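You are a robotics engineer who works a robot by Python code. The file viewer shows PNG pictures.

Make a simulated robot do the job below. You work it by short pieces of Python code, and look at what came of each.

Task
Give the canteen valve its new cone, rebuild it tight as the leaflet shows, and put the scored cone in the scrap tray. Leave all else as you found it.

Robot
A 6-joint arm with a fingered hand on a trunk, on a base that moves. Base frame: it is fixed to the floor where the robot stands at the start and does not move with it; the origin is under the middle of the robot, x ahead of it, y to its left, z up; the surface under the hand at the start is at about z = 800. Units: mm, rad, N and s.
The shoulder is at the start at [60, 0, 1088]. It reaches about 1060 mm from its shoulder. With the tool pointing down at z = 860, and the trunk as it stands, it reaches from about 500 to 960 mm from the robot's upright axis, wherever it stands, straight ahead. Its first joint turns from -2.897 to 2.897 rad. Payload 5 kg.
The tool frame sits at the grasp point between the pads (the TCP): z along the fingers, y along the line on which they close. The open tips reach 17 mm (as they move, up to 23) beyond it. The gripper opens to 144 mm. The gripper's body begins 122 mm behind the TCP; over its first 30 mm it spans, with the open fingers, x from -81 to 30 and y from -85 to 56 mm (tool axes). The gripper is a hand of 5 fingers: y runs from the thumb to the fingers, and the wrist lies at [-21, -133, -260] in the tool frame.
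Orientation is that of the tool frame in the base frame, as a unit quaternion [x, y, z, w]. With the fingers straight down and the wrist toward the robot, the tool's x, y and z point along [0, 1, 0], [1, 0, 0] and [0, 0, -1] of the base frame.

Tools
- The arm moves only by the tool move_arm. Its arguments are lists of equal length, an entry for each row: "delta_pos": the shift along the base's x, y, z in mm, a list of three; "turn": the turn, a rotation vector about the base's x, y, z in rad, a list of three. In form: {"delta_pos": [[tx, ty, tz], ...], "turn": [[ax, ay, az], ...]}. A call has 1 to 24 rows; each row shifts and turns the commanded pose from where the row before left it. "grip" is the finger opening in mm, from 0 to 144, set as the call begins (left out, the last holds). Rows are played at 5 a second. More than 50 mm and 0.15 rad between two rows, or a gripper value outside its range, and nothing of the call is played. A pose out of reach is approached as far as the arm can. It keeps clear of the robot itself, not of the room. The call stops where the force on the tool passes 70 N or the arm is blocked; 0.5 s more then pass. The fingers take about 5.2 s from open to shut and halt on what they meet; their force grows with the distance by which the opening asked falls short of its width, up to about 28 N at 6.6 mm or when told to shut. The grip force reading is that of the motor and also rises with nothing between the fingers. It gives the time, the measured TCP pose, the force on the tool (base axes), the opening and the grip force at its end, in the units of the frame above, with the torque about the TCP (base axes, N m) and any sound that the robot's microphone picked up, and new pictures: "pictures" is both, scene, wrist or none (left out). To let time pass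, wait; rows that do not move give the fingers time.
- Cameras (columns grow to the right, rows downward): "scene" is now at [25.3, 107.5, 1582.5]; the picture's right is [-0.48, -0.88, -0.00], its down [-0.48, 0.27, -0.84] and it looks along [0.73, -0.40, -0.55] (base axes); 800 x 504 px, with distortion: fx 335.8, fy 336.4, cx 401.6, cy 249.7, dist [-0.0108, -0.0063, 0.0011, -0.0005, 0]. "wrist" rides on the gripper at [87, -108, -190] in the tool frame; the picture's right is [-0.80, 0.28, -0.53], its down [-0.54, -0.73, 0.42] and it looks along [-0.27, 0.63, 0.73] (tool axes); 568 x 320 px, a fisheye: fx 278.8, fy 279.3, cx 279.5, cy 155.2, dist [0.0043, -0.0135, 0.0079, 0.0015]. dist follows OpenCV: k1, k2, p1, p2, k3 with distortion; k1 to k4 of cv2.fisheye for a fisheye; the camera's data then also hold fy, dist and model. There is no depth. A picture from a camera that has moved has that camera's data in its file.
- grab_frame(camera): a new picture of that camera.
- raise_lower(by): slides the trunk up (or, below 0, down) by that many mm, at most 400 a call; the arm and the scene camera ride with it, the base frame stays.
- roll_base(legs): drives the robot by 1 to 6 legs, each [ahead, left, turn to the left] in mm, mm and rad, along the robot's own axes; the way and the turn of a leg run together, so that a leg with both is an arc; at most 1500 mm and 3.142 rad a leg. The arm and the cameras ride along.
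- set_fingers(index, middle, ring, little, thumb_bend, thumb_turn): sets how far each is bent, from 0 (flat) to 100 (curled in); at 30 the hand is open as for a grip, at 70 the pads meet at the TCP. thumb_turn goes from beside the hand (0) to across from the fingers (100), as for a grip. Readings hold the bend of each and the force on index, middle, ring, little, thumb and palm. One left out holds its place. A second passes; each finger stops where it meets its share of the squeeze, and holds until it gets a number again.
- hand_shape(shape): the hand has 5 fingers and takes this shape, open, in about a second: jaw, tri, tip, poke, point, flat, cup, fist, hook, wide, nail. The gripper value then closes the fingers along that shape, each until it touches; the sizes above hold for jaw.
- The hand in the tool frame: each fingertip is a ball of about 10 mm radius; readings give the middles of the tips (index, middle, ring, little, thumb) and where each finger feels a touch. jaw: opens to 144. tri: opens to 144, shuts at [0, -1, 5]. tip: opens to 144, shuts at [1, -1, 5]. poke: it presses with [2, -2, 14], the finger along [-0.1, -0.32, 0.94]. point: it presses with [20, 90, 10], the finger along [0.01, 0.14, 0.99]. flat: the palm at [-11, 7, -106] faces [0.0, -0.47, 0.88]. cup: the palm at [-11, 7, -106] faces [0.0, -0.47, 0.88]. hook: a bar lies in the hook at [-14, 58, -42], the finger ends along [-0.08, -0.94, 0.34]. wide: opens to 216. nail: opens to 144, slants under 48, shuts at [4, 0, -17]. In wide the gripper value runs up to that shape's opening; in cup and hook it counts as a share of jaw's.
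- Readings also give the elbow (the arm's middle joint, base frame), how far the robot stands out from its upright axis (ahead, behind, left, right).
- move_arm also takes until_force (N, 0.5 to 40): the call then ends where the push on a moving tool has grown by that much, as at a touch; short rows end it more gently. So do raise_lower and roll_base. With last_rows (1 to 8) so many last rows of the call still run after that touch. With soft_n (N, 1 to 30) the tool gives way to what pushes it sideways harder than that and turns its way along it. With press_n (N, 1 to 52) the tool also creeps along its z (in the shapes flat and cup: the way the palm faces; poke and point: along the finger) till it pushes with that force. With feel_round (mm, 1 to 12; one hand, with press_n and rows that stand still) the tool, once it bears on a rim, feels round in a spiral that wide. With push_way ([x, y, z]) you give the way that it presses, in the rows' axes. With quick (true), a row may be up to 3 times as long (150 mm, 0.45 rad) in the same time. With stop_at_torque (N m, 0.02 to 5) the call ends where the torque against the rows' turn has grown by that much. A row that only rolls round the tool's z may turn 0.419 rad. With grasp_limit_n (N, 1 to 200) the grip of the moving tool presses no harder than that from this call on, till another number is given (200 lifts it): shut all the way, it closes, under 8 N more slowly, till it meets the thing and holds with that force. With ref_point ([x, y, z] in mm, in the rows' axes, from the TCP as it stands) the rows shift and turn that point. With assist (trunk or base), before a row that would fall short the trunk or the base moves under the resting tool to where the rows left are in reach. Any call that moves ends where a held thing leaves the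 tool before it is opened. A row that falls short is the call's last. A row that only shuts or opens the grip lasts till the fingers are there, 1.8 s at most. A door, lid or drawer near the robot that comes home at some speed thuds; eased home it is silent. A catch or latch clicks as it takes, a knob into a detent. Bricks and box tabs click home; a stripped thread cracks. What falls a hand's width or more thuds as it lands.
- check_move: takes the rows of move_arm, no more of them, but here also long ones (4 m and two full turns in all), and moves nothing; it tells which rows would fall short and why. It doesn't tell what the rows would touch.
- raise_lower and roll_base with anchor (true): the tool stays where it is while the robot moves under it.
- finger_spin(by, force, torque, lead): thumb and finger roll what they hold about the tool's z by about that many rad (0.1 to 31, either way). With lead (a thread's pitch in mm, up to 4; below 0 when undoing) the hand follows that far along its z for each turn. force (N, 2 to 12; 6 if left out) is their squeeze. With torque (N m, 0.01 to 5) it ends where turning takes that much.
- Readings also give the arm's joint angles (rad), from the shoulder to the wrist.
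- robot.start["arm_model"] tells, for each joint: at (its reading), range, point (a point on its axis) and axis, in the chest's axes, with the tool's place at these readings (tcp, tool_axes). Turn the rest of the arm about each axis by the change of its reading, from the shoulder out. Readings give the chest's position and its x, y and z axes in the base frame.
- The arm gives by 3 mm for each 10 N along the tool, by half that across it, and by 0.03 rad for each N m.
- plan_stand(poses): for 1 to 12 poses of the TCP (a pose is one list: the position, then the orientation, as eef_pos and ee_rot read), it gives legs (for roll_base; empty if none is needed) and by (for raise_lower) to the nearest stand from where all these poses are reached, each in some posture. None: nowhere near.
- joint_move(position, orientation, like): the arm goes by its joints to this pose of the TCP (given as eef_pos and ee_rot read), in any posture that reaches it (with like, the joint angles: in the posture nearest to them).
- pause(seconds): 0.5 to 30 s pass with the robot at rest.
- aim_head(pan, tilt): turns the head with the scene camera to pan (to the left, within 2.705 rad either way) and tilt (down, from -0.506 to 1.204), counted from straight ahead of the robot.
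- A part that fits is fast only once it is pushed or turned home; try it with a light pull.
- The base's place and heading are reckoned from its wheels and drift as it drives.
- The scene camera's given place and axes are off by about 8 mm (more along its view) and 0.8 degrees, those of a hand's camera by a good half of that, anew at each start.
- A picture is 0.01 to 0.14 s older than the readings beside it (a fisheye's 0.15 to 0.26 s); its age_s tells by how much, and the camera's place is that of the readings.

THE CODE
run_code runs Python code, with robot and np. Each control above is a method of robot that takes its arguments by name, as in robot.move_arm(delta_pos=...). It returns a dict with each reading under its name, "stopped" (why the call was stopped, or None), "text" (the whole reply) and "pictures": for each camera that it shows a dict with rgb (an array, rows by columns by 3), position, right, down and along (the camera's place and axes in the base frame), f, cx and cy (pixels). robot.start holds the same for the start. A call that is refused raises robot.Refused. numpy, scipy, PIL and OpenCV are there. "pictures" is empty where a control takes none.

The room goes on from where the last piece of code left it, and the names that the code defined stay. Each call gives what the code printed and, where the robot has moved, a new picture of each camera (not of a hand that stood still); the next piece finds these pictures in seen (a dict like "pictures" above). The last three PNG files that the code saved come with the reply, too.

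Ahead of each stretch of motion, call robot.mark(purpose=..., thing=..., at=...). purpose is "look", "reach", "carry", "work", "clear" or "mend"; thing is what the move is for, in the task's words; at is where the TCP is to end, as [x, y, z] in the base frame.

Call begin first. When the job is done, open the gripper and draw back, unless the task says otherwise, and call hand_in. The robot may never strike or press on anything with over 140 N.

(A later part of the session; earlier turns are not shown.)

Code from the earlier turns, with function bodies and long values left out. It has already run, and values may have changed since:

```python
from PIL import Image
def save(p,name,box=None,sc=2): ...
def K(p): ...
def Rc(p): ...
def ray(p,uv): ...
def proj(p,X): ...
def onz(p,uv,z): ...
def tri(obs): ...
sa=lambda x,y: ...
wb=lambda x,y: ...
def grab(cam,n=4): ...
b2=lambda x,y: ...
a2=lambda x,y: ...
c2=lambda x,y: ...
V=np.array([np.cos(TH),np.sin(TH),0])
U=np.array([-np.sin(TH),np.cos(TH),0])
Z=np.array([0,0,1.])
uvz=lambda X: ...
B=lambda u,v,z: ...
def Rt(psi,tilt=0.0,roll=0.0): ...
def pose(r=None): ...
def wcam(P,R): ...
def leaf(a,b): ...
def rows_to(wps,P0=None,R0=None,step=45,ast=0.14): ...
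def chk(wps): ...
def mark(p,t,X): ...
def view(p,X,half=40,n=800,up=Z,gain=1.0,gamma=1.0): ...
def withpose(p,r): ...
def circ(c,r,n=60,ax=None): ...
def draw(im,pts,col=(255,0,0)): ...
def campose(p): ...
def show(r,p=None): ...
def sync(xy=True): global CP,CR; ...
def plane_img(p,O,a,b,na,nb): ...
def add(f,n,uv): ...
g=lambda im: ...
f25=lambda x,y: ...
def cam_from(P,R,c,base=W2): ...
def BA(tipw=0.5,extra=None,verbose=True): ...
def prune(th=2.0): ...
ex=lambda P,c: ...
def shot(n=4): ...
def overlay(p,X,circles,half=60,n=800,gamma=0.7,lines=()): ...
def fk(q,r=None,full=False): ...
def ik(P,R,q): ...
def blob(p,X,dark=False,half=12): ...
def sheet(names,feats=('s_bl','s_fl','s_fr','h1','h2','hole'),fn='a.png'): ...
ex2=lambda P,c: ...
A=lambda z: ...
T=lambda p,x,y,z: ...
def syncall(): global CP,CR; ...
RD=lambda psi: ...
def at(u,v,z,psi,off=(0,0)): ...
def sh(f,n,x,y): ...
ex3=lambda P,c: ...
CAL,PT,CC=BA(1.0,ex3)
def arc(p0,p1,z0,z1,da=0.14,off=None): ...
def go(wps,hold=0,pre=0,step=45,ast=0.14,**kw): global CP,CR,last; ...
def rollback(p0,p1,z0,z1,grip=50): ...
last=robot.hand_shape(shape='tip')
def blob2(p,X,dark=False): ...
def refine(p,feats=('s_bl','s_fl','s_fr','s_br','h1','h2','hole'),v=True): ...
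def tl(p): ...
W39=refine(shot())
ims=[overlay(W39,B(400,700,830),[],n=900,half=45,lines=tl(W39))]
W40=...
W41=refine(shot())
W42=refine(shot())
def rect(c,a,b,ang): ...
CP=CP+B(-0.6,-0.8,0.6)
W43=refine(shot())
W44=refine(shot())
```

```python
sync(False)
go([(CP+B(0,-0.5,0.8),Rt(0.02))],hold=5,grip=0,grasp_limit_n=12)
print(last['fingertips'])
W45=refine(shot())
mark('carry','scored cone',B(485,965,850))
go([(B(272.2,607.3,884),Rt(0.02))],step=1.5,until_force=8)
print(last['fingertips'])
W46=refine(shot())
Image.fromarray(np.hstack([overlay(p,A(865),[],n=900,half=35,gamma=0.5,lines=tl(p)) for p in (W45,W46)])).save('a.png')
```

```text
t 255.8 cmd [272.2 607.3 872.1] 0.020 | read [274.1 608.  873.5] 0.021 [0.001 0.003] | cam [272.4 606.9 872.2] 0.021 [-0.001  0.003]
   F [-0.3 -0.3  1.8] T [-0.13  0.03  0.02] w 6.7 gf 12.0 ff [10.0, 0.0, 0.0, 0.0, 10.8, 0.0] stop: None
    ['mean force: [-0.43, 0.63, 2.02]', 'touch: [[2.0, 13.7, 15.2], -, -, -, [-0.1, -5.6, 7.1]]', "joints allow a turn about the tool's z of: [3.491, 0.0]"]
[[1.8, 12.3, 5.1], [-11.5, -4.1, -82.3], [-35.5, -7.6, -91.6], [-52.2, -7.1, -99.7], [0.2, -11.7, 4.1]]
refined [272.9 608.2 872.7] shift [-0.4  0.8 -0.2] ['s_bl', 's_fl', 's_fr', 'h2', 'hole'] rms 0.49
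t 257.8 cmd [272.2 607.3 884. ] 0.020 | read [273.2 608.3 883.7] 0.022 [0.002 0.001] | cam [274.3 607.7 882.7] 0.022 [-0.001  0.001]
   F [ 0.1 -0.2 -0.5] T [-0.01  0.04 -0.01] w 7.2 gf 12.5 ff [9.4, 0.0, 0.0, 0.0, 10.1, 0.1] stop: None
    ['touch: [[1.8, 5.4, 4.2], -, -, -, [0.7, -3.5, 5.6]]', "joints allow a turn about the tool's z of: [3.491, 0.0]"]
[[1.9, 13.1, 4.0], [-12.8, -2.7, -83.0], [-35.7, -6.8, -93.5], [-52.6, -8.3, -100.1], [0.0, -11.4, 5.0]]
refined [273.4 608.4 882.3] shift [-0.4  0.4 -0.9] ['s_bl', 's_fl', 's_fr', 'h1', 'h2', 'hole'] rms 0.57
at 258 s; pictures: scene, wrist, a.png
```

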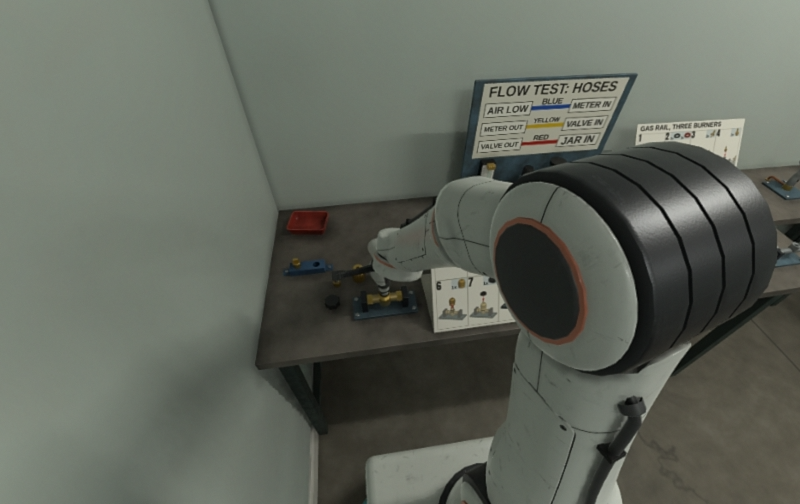

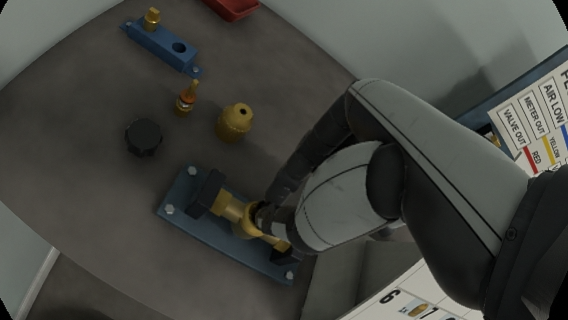

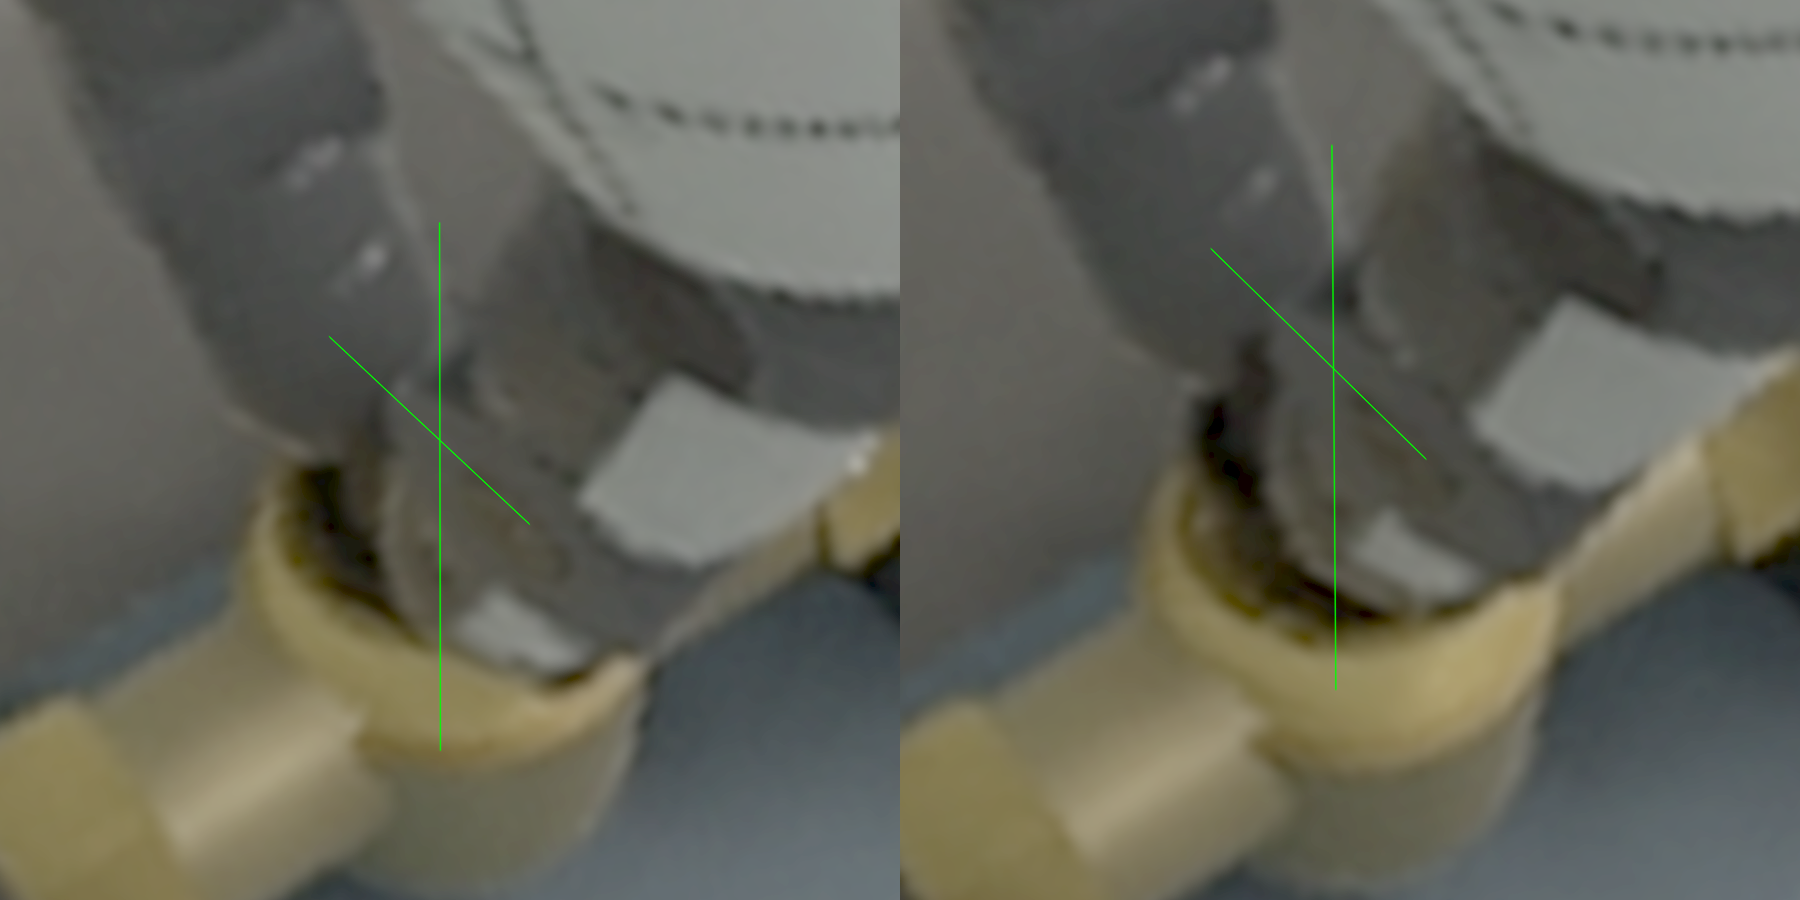

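```python
go([(B(272.0,607.0,915),Rt(0.02),5),(B(272.0,607.0,940),Rt(0.02),10)],until_force=6)
print(last['fingertips'])
W47=refine(shot())
TC=[]
for a,b in [((403,72),(597,44)),((468,42),(651,18)),((557,118),(768,118)),((497,164),(716,163))]:
    X,e=tri([(CC['W4'],f25(*a)),(CC['W12'],f25(*b))]); TC.append(X); print(uvz(X),e)
print(uvz(np.mean(TC,0)))
for tilt in (0.08,0.15):
    chk([(B(330,720,950),Rt(0.1)),(B(478,960,920),Rt(0.35,tilt)),(B(478,960,850),Rt(0.35,tilt))])
S5=grab('scene'); save(S5,'b.png',(345,255,425,325),10)
Image.fromarray(np.hstack([overlay(W47,A(880),[],n=900,half=45,gamma=0.5,lines=tl(W47)),overlay(W40,np.mean(TC,0),[],n=900,half=90,lines=[TC+TC[:1]])])).save('a.png')
```

```text
t 260.8 cmd [272. 607. 940.] 0.020 | read [274.3 607.7 939.3] 0.022 [ 0.001 -0.002] | cam [273.5 607.7 938.8] 0.023 [-0.     0.001]
   F [ 0.1 -0.5 -0.7] T [ 0.02 -0.01  0.03] w 7.2 gf 12.7 ff [9.6, 0.0, 0.1, 0.0, 10.0, 0.0] stop: None
    ['touch: [[0.7, 4.5, 3.9], -, -, -, [0.1, -3.0, 5.5]]', "joints allow a turn about the tool's z of: [0.0, 0.0]"]
[[1.9, 13.1, 4.0], [-12.8, -2.7, -83.0], [-35.7, -6.8, -93.5], [-52.6, -8.3, -100.1], [0.0, -11.4, 5.0]]
refined [273.1 607.7 939.1] shift [-0.8 -0.1  0. ] ['s_bl', 's_fl', 's_fr', 'h1', 'h2', 'hole'] rms 0.38
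[556.793 928.393 826.319] [array([0. , 0.2]), array([-0. , -0.2])]
[ 546.394 1021.356  819.258] [array([0. , 0.1]), array([-0. , -0.2])]
[427.33  988.862 827.797] [array([0. , 0.6]), array([ 0. , -0.7])]
[441.526 915.257 812.347] [array([-0. , -0.1]), array([-0. ,  0.2])]
[493.011 963.467 821.43 ]
every row is in reach
fingertips at the last pose, as now bent (base frame): [[1014.0, -387.0, 847.0], [987.0, -389.0, 933.0], [973.0, -409.0, 942.0], [963.0, -423.0, 949.0], [992.0, -378.0, 845.0]]
every row is in reach
fingertips at the last pose, as now bent (base frame): [[1014.0, -387.0, 848.0], [982.0, -387.0, 932.0], [967.0, -406.0, 941.0], [957.0, -420.0, 948.0], [993.0, -379.0, 845.0]]
at 261 s; pictures: scene, wrist, b.png, a.png
```

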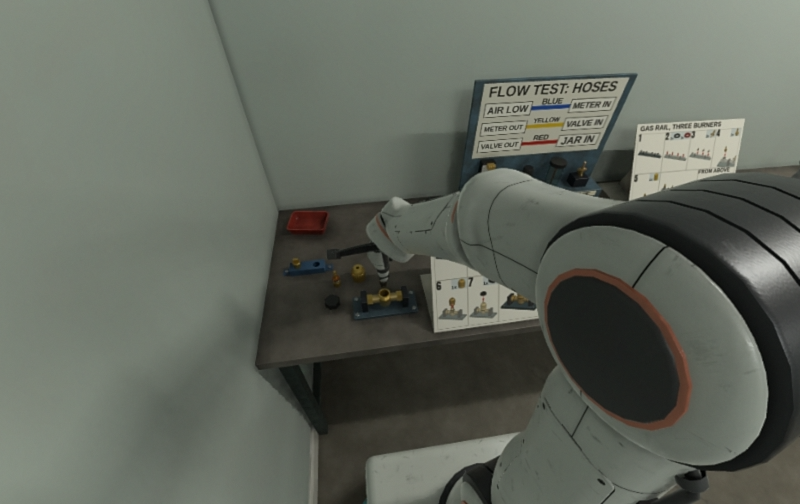

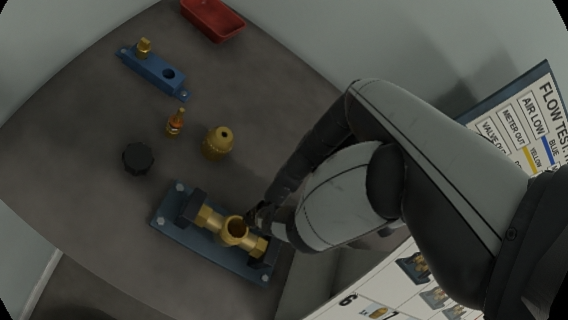

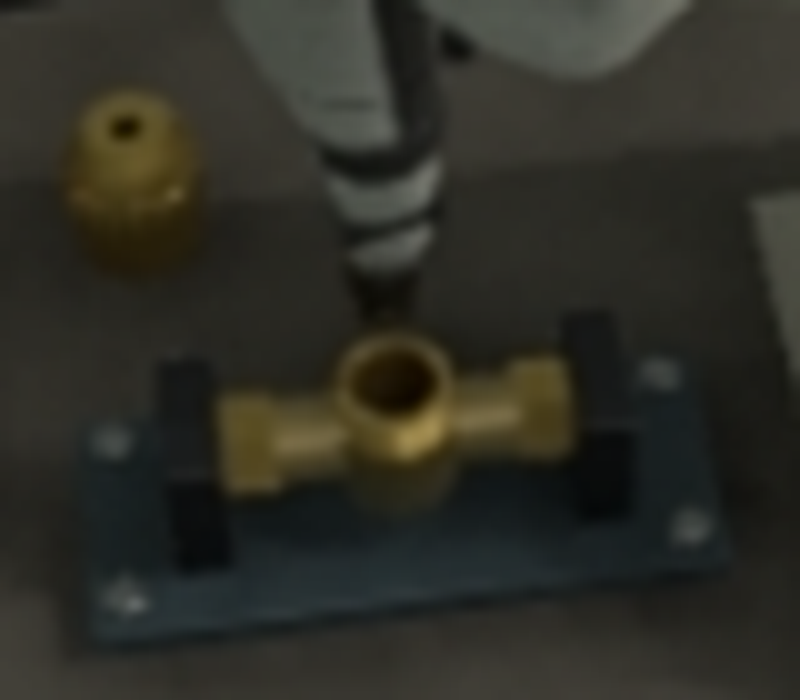

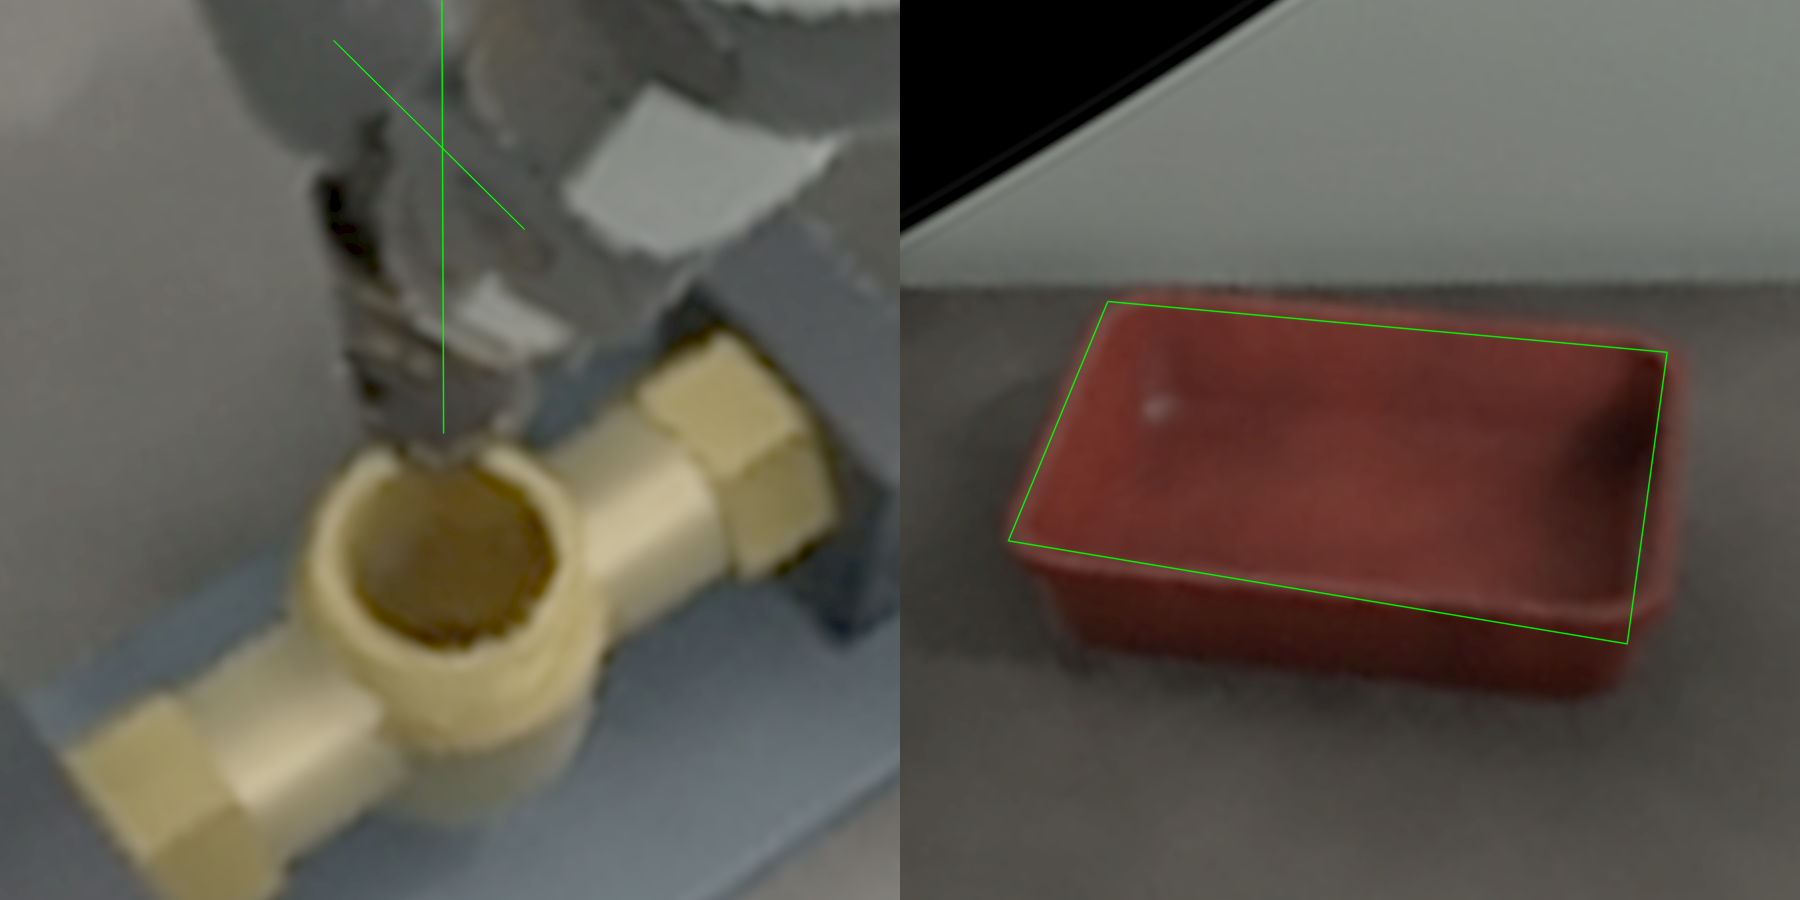

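```python
mark('carry','scored cone',B(483,953,858))
go([(B(285,635,945),Rt(0.02),20),(B(345,760,945),Rt(0.1)),(B(470,935,915),Rt(0.33,0.08)),(B(483,953,895),Rt(0.35,0.08),20),(B(483,953,872),Rt(0.35,0.08),12)],step=35)
W48=shot()
if not last['stopped']:
    go([(B(483,953,846),Rt(0.35,0.08))],step=2,until_force=2.5)
W49=shot(); print(last['fingertips'])
Image.fromarray(np.hstack([overlay(p,B(485,958,820),[],n=900,half=80) for p in (W48,W49)])).save('a.png')
```

```text
t 264.7 cmd [483. 953. 872.] 0.350 | read [484.1 954.3 870.6] 0.348 [0.028 0.073] | cam [482.7 954.  870.8] 0.349 [0.026 0.074]
   F [-0.4 -0.5  0. ] T [-0.04  0.02  0.02] w 7.2 gf 11.6 ff [9.4, 0.0, 0.1, 0.0, 10.1, 0.0] stop: None
    ['touch: [[0.5, 4.6, 4.5], -, -, -, [0.7, -3.4, 5.6]]', "joints allow a turn about the tool's z of: [0.524, -0.349]"]
t 267.7 cmd [483. 953. 846.] 0.350 | read [486.4 955.9 852. ] 0.348 [0.028 0.073] | cam [485.1 954.5 852.7] 0.348 [0.027 0.073]
   F [-0.2  0.2  0.2] T [-0.01  0.01  0.01] w 7.2 gf 12.3 ff [9.8, 0.0, 0.0, 0.1, 10.4, 0.1] stop: stopped in row 13: the force on the tool changed by as much as was asked; the commanded pose now lies on the row's line, as far along as the tool got
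    ['touch: [[0.9, 5.1, 4.1], -, -, -, [0.7, -2.7, 4.3]]', "joints allow a turn about the tool's z of: [0.524, -0.349]", "stopped in row 13: the force on the tool changed by as much as was asked; the commanded pose now lies on the row's line, as far along as the tool got"]
[[1.9, 13.1, 4.0], [-12.8, -2.7, -83.0], [-35.7, -6.8, -93.5], [-52.6, -8.3, -100.1], [0.0, -11.4, 5.0]]
at 268 s; pictures: scene, wrist, a.png
```

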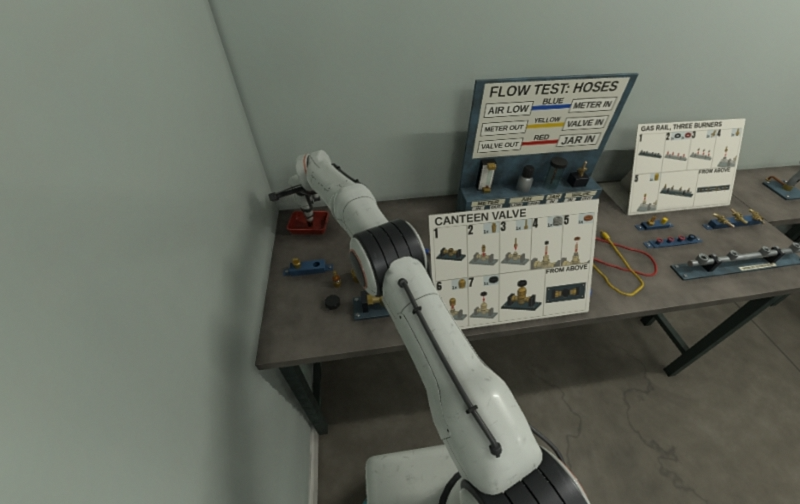

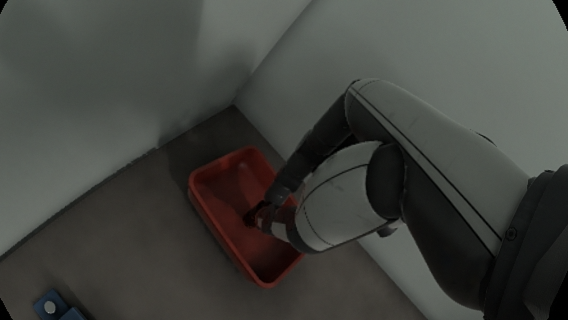

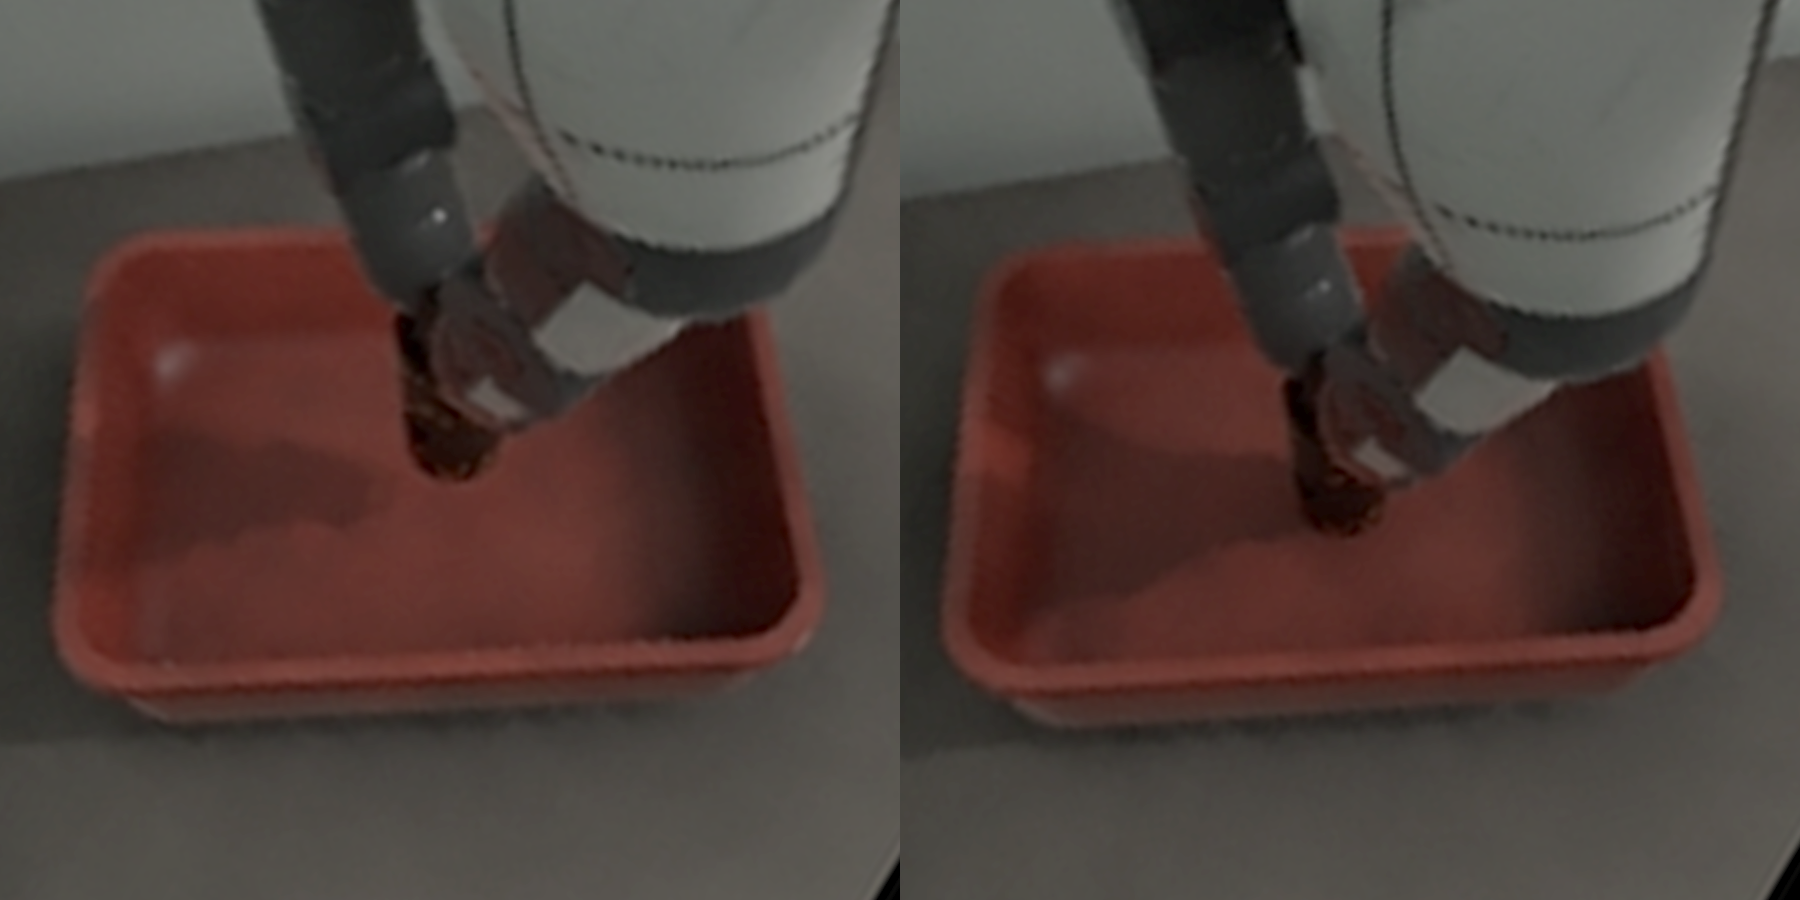

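```python
print('table edge',uvz(onz(CC['W12'],f25(30,607),800)),uvz(onz(CC['W12'],f25(250,292),800)))
sync(False); CP=CP+B(0.5,0.5,0)
mark('clear','scored cone',B(483,950,895))
go([],hold=4,grip=34)
go([(B(483,952,875),Rt(0.35,0.08),12),(B(484,940,905),Rt(0.35,0.06),25)])
W50=shot()
mark('reach','new cone',B(511.5,763.6,856))
go([(B(505,790,910),Rt(0.32)),(B(511.5,763.6,885),Rt(0.3),18)],step=35,grip=30)
W51=refine(shot(),('h1','h2','hole'))
TG=PT['tang']
Image.fromarray(np.hstack([overlay(W50,B(485,958,820),[],n=900,half=80),overlay(W51,TG-Z*5,[(TG-Z*11,11)],n=900,half=35,lines=tl(W51)+[rect(TG,7.3,3,0.0)])])).save('a.png')
save(grab('scene'),'b.png',(225,175,385,305),7)
```

```text
table edge [594.583 486.584 800.   ] [599.211 649.145 800.   ]
t 269.6 cmd [483.5 953.5 852.3] 0.350 | read [485.2 954.1 851.7] 0.348 [0.028 0.075] | cam [483.5 953.1 851. ] 0.350 [0.026 0.074]
   F [-0.8 -0.3 -1. ] T [-0.01 -0.04 -0.03] w 35.9 gf 0.0 ff [0.0, 0.0, 0.0, 0.0, 0.0, 0.1] stop: None
    ['mean force: [0.25, 0.18, 0.3]', "joints allow a turn about the tool's z of: [0.524, -0.349]"]
t 270.9 cmd [484. 940. 905.] 0.350 | read [484.6 940.9 905.2] 0.348 [0.02  0.061] | cam [484.4 940.2 905. ] 0.349 [0.016 0.061]
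   F [ 0.3  0.1 -0.6] T [-0.01  0.02  0.02] w 35.9 gf 0.0 ff [0.0, 0.0, 0.0, 0.0, 0.0, 0.0] stop: None
    ["joints allow a turn about the tool's z of: [0.698, -0.349]"]
t 273.0 cmd [511.5 763.6 885. ] 0.300 | read [512.5 763.2 884.6] 0.301 [0.002 0.002] | cam [512.7 763.5 884.7] 0.303 [-0.001  0.003]
   F [-0.8 -0.   1. ] T [ 0.01 -0.01 -0.01] w 30.2 gf 0.0 ff [0.0, 0.0, 0.0, 0.1, 0.1, 0.0] stop: None
    ["joints allow a turn about the tool's z of: [1.571, 0.0]"]
refined [512.5 764.3 885.8] shift [-0.1  1.   1.1] ['h1', 'h2'] rms 0.66
at 273 s; pictures: scene, wrist, a.png, b.png
```

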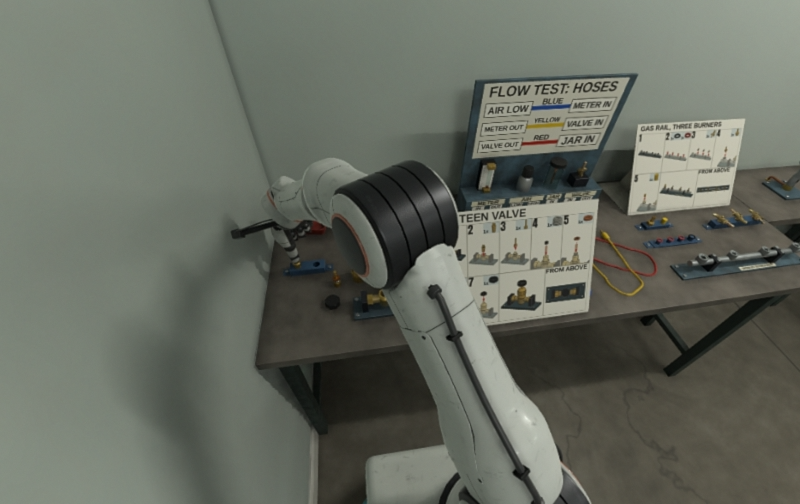

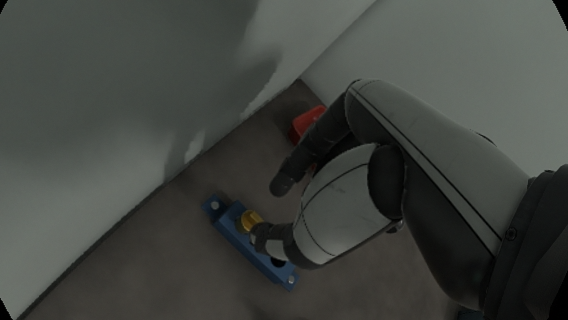

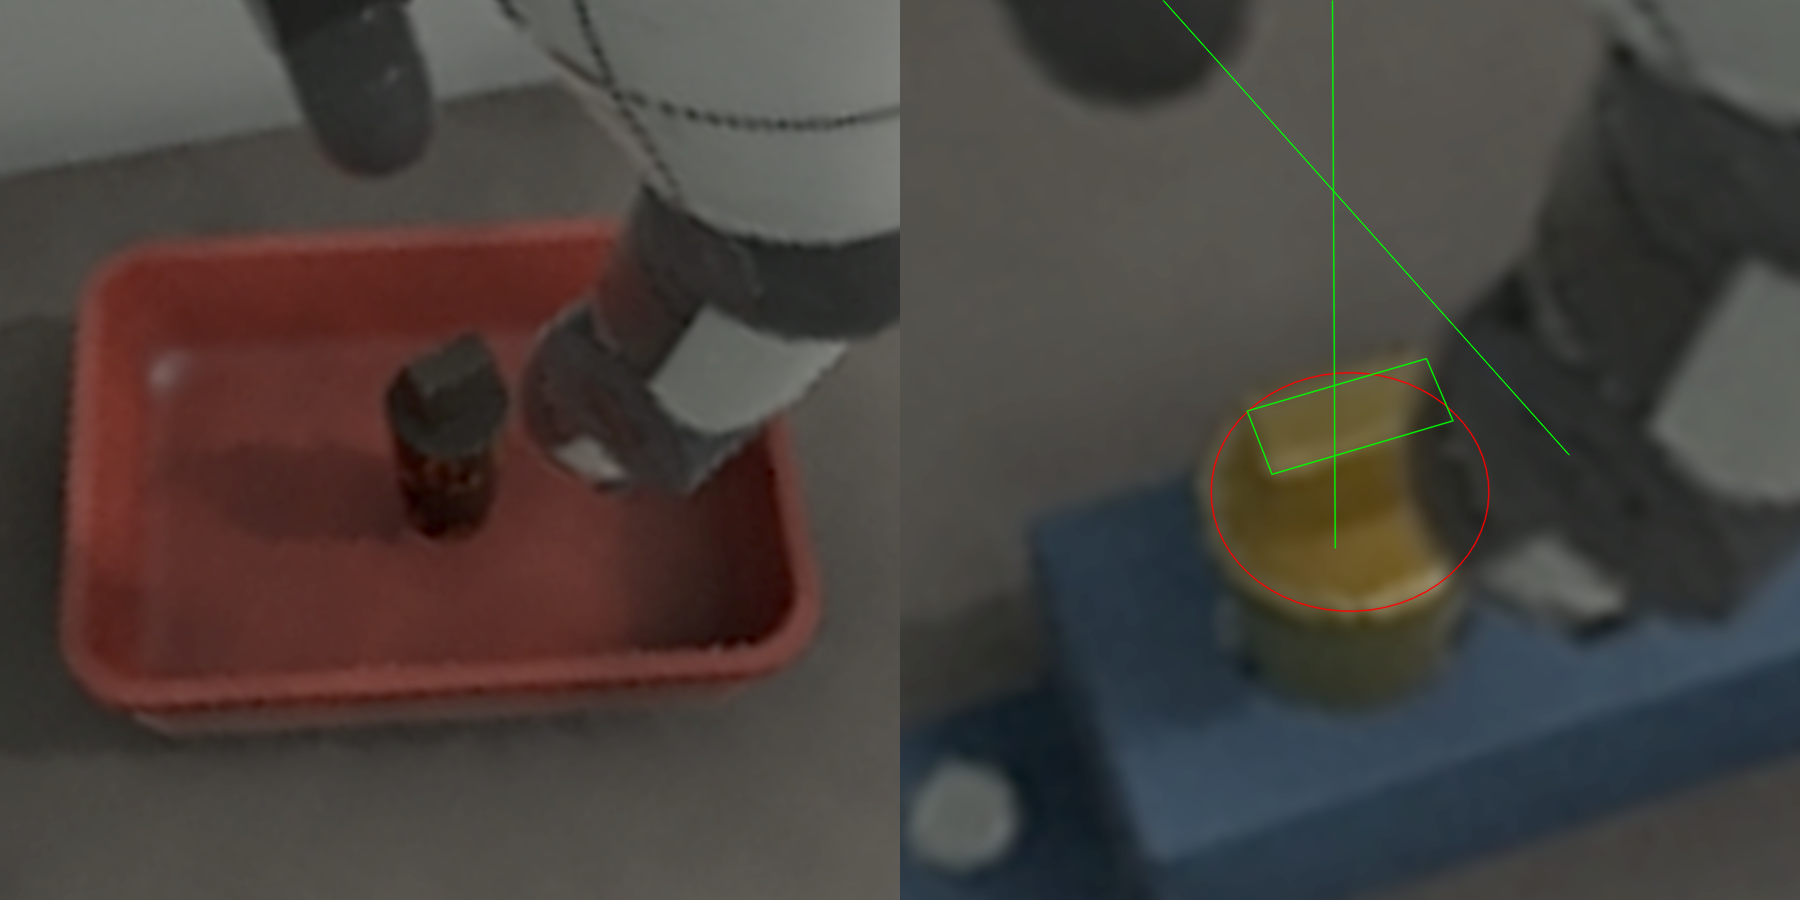

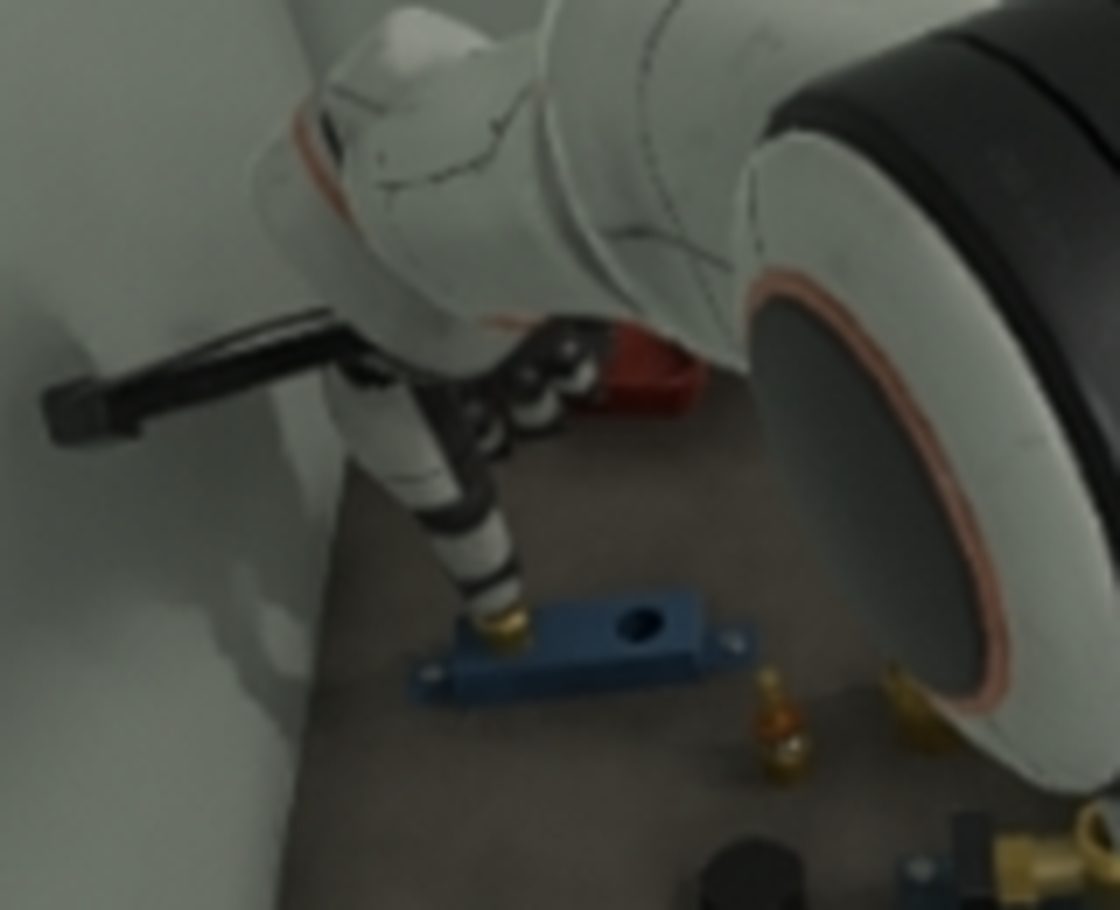

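```python
CP=CP+B(0.9,0.4,0.3)
go([(B(511.2,763.4,866),Rt(0.25),8),(B(511.2,763.4,856),Rt(0.25),3)],grip=15,ast=0.03,until_force=4)
W52=refine(shot(),('h1','h2','hole'))
assert not last['stopped']
go([],hold=5,grip=0,grasp_limit_n=12)
print(last['fingertips'])
W53=refine(shot(),('h1','h2','hole'))
Image.fromarray(np.hstack([overlay(p,TG-Z*10,[(TG-Z*11,11)],n=900,half=35,lines=tl(p)+[rect(TG,7.3,3,0.0)]) for p in (W52,W53)])).save('a.png')
```

```text
t 275.0 cmd [511.2 763.4 856. ] 0.250 | read [513.  763.1 854.7] 0.251 [-0.002 -0.   ] | cam [511.4 762.2 855.4] 0.252 [-0.005  0.   ]
   F [-0.   0.8 -0.5] T [-0.02  0.01  0.  ] w 12.6 gf 0.2 ff [0.0, 0.0, 0.0, 0.0, 0.0, 0.0] stop: None
    ["joints allow a turn about the tool's z of: [1.571, 0.0]"]
refined [511.7 763.2 855.6] shift [-0.5  0.5  0.5] ['h1', 'h2'] rms 0.37
t 276.9 cmd [511.2 763.4 856. ] 0.250 | read [513.  763.5 854.8] 0.251 [-0.     0.002] | cam [511.4 762.7 855.4] 0.252 [-0.004  0.002]
   F [-0.1  1.8  0.9] T [-0.02  0.02  0.  ] w 2.2 gf 11.8 ff [13.8, 0.1, 0.1, 0.0, 9.4, 0.0] stop: None
    ['mean force: [0.96, -0.58, 0.34]', 'touch: [[2.8, 5.3, 7.8], -, -, -, [0.1, -3.4, 4.0]]', "joints allow a turn about the tool's z of: [1.571, 0.0]"]
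[[3.3, 11.1, 5.9], [-11.6, -3.9, -83.5], [-35.5, -6.9, -91.4], [-51.7, -8.3, -99.8], [-0.3, -11.8, 4.0]]
refined [512.  763.4 855.8] shift [-0.2  0.2  0.7] ['h1', 'h2'] rms 0.38
at 277 s; pictures: scene, wrist, a.png
```

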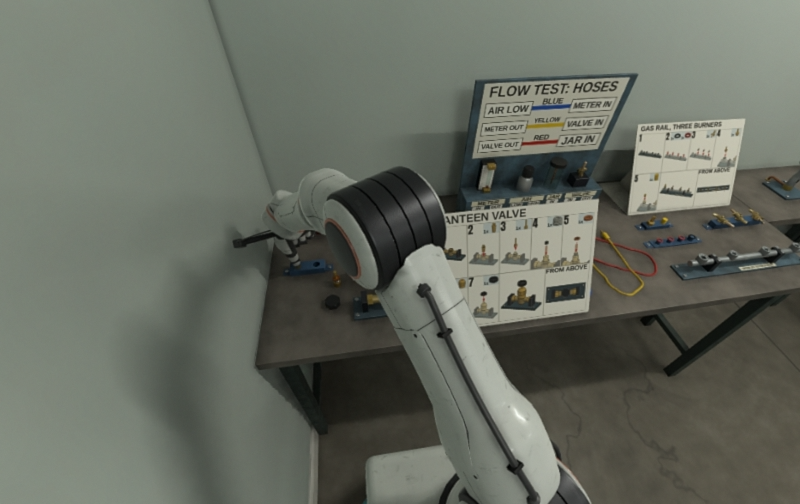

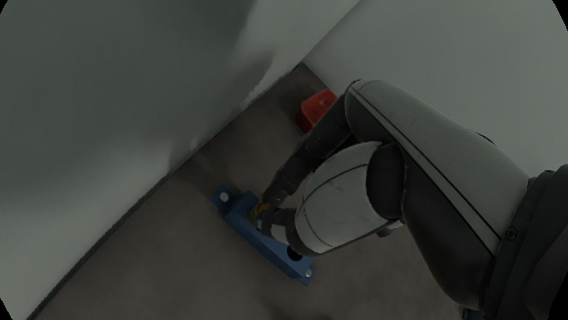

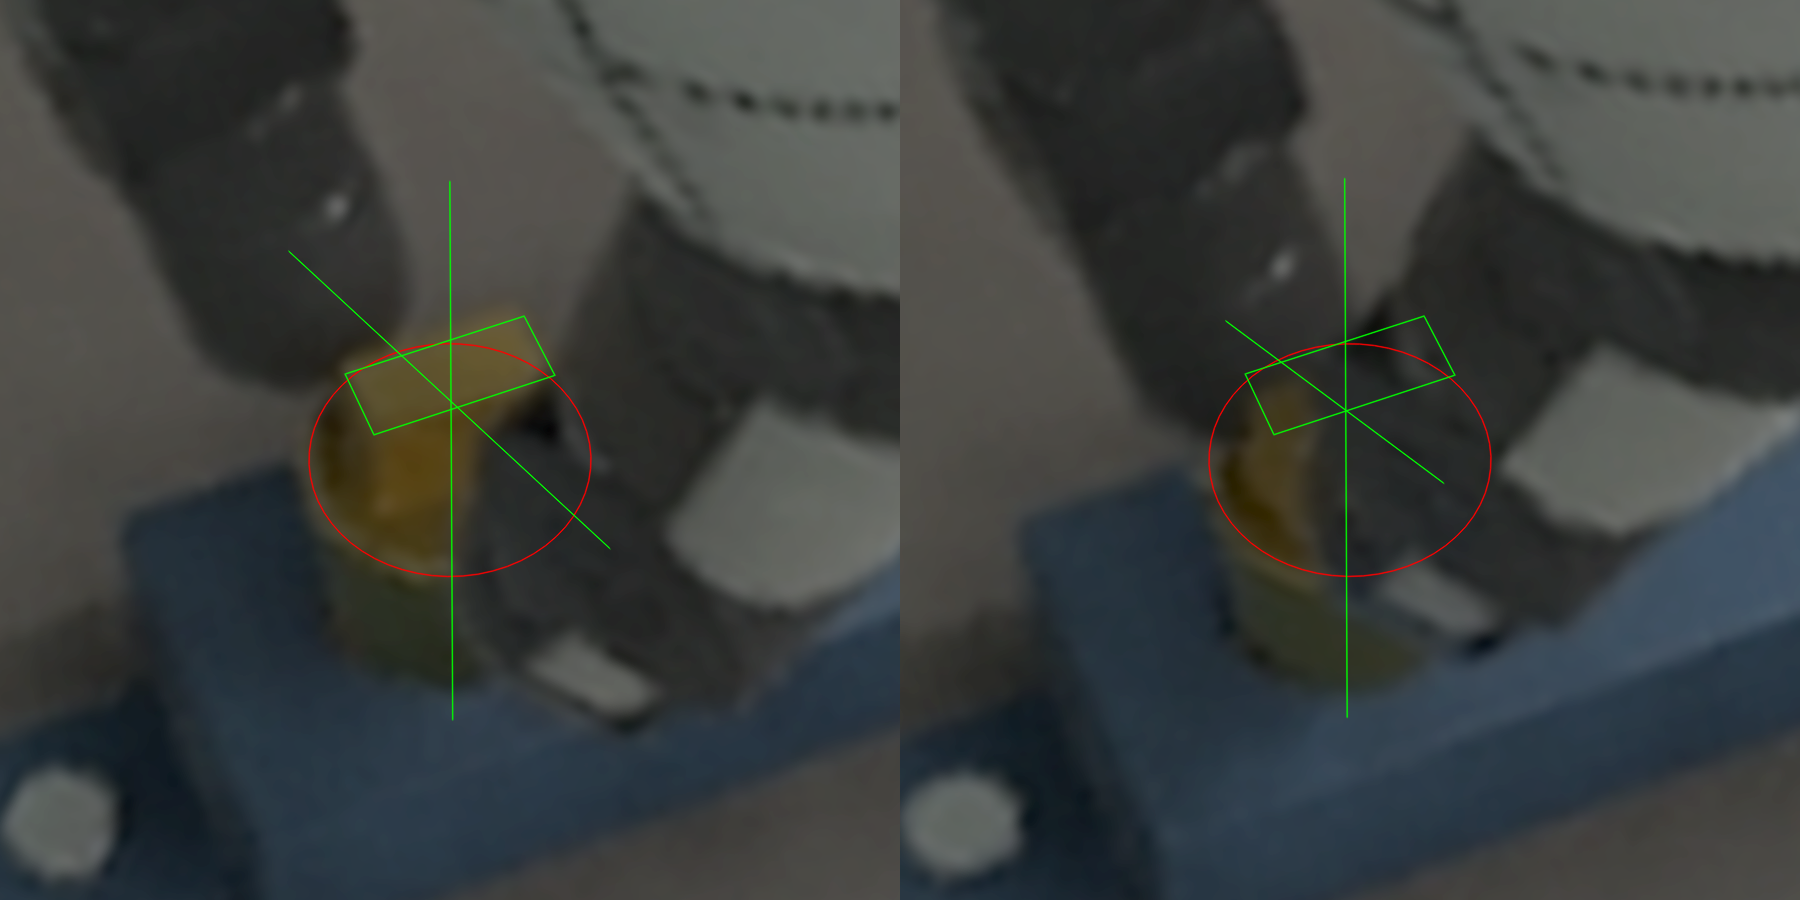

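```python
mark('carry','new cone',A(873))
go([(B(511.2,763.8,866),Rt(0.25),2)],until_force=8)
print(last['fingertips'])
W54=shot()
ims=[overlay(W54,T(W54,0,0,25),[],n=900,half=35,lines=tl(W54),gamma=.55)]
if not last['stopped'] and min(last['finger forces'][0],last['finger forces'][4])>6:
    go([(B(511.2,763.8,885),Rt(0.25),4)],until_force=8); print(last['fingertips'])
    W55=shot(); ims.append(overlay(W55,T(W55,0,0,25),[(T(W55,0,0,50.5),8),(T(W55,0,0,14.5),11)],n=900,half=35,lines=tl(W55),gamma=.55))
Image.fromarray(np.hstack(ims)).save('a.png')
```

```text
t 278.4 cmd [511.2 763.8 866. ] 0.250 | read [511.4 763.9 868.1] 0.251 [-0.     0.002] | cam [510.8 763.2 865.3] 0.249 [-0.003 -0.   ]
   F [ 0.   0.1 -1.3] T [-0.04  0.    0.02] w 1.4 gf 11.8 ff [12.8, 0.0, 0.0, 0.0, 10.5, 0.1] stop: None
    ['touch: [[1.2, 4.3, 6.9], -, -, -, [1.6, -2.9, 4.2]]', "joints allow a turn about the tool's z of: [1.571, 0.0]"]
[[3.3, 11.1, 5.9], [-11.6, -3.9, -83.5], [-36.1, -6.2, -93.8], [-52.4, -6.3, -100.1], [-0.3, -11.8, 4.0]]
t 279.8 cmd [511.2 763.8 885. ] 0.250 | read [511.7 763.9 884.4] 0.251 [-0.     0.002] | cam [510.5 761.8 884.8] 0.251 [-0.004  0.001]
   F [-0.5 -0.5  0.1] T [-0.02  0.01  0.01] w 1.4 gf 11.7 ff [12.1, 0.0, 0.0, 0.0, 10.8, 0.0] stop: None
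    ['touch: [[2.8, 4.6, 7.9], -, -, -, [0.9, -4.0, 4.7]]', "joints allow a turn about the tool's z of: [1.571, 0.0]"]
[[3.3, 11.1, 5.9], [-11.6, -3.9, -83.5], [-36.1, -6.2, -93.8], [-52.8, -7.1, -100.2], [-0.3, -11.8, 4.0]]
at 280 s; pictures: scene, wrist, a.png
```

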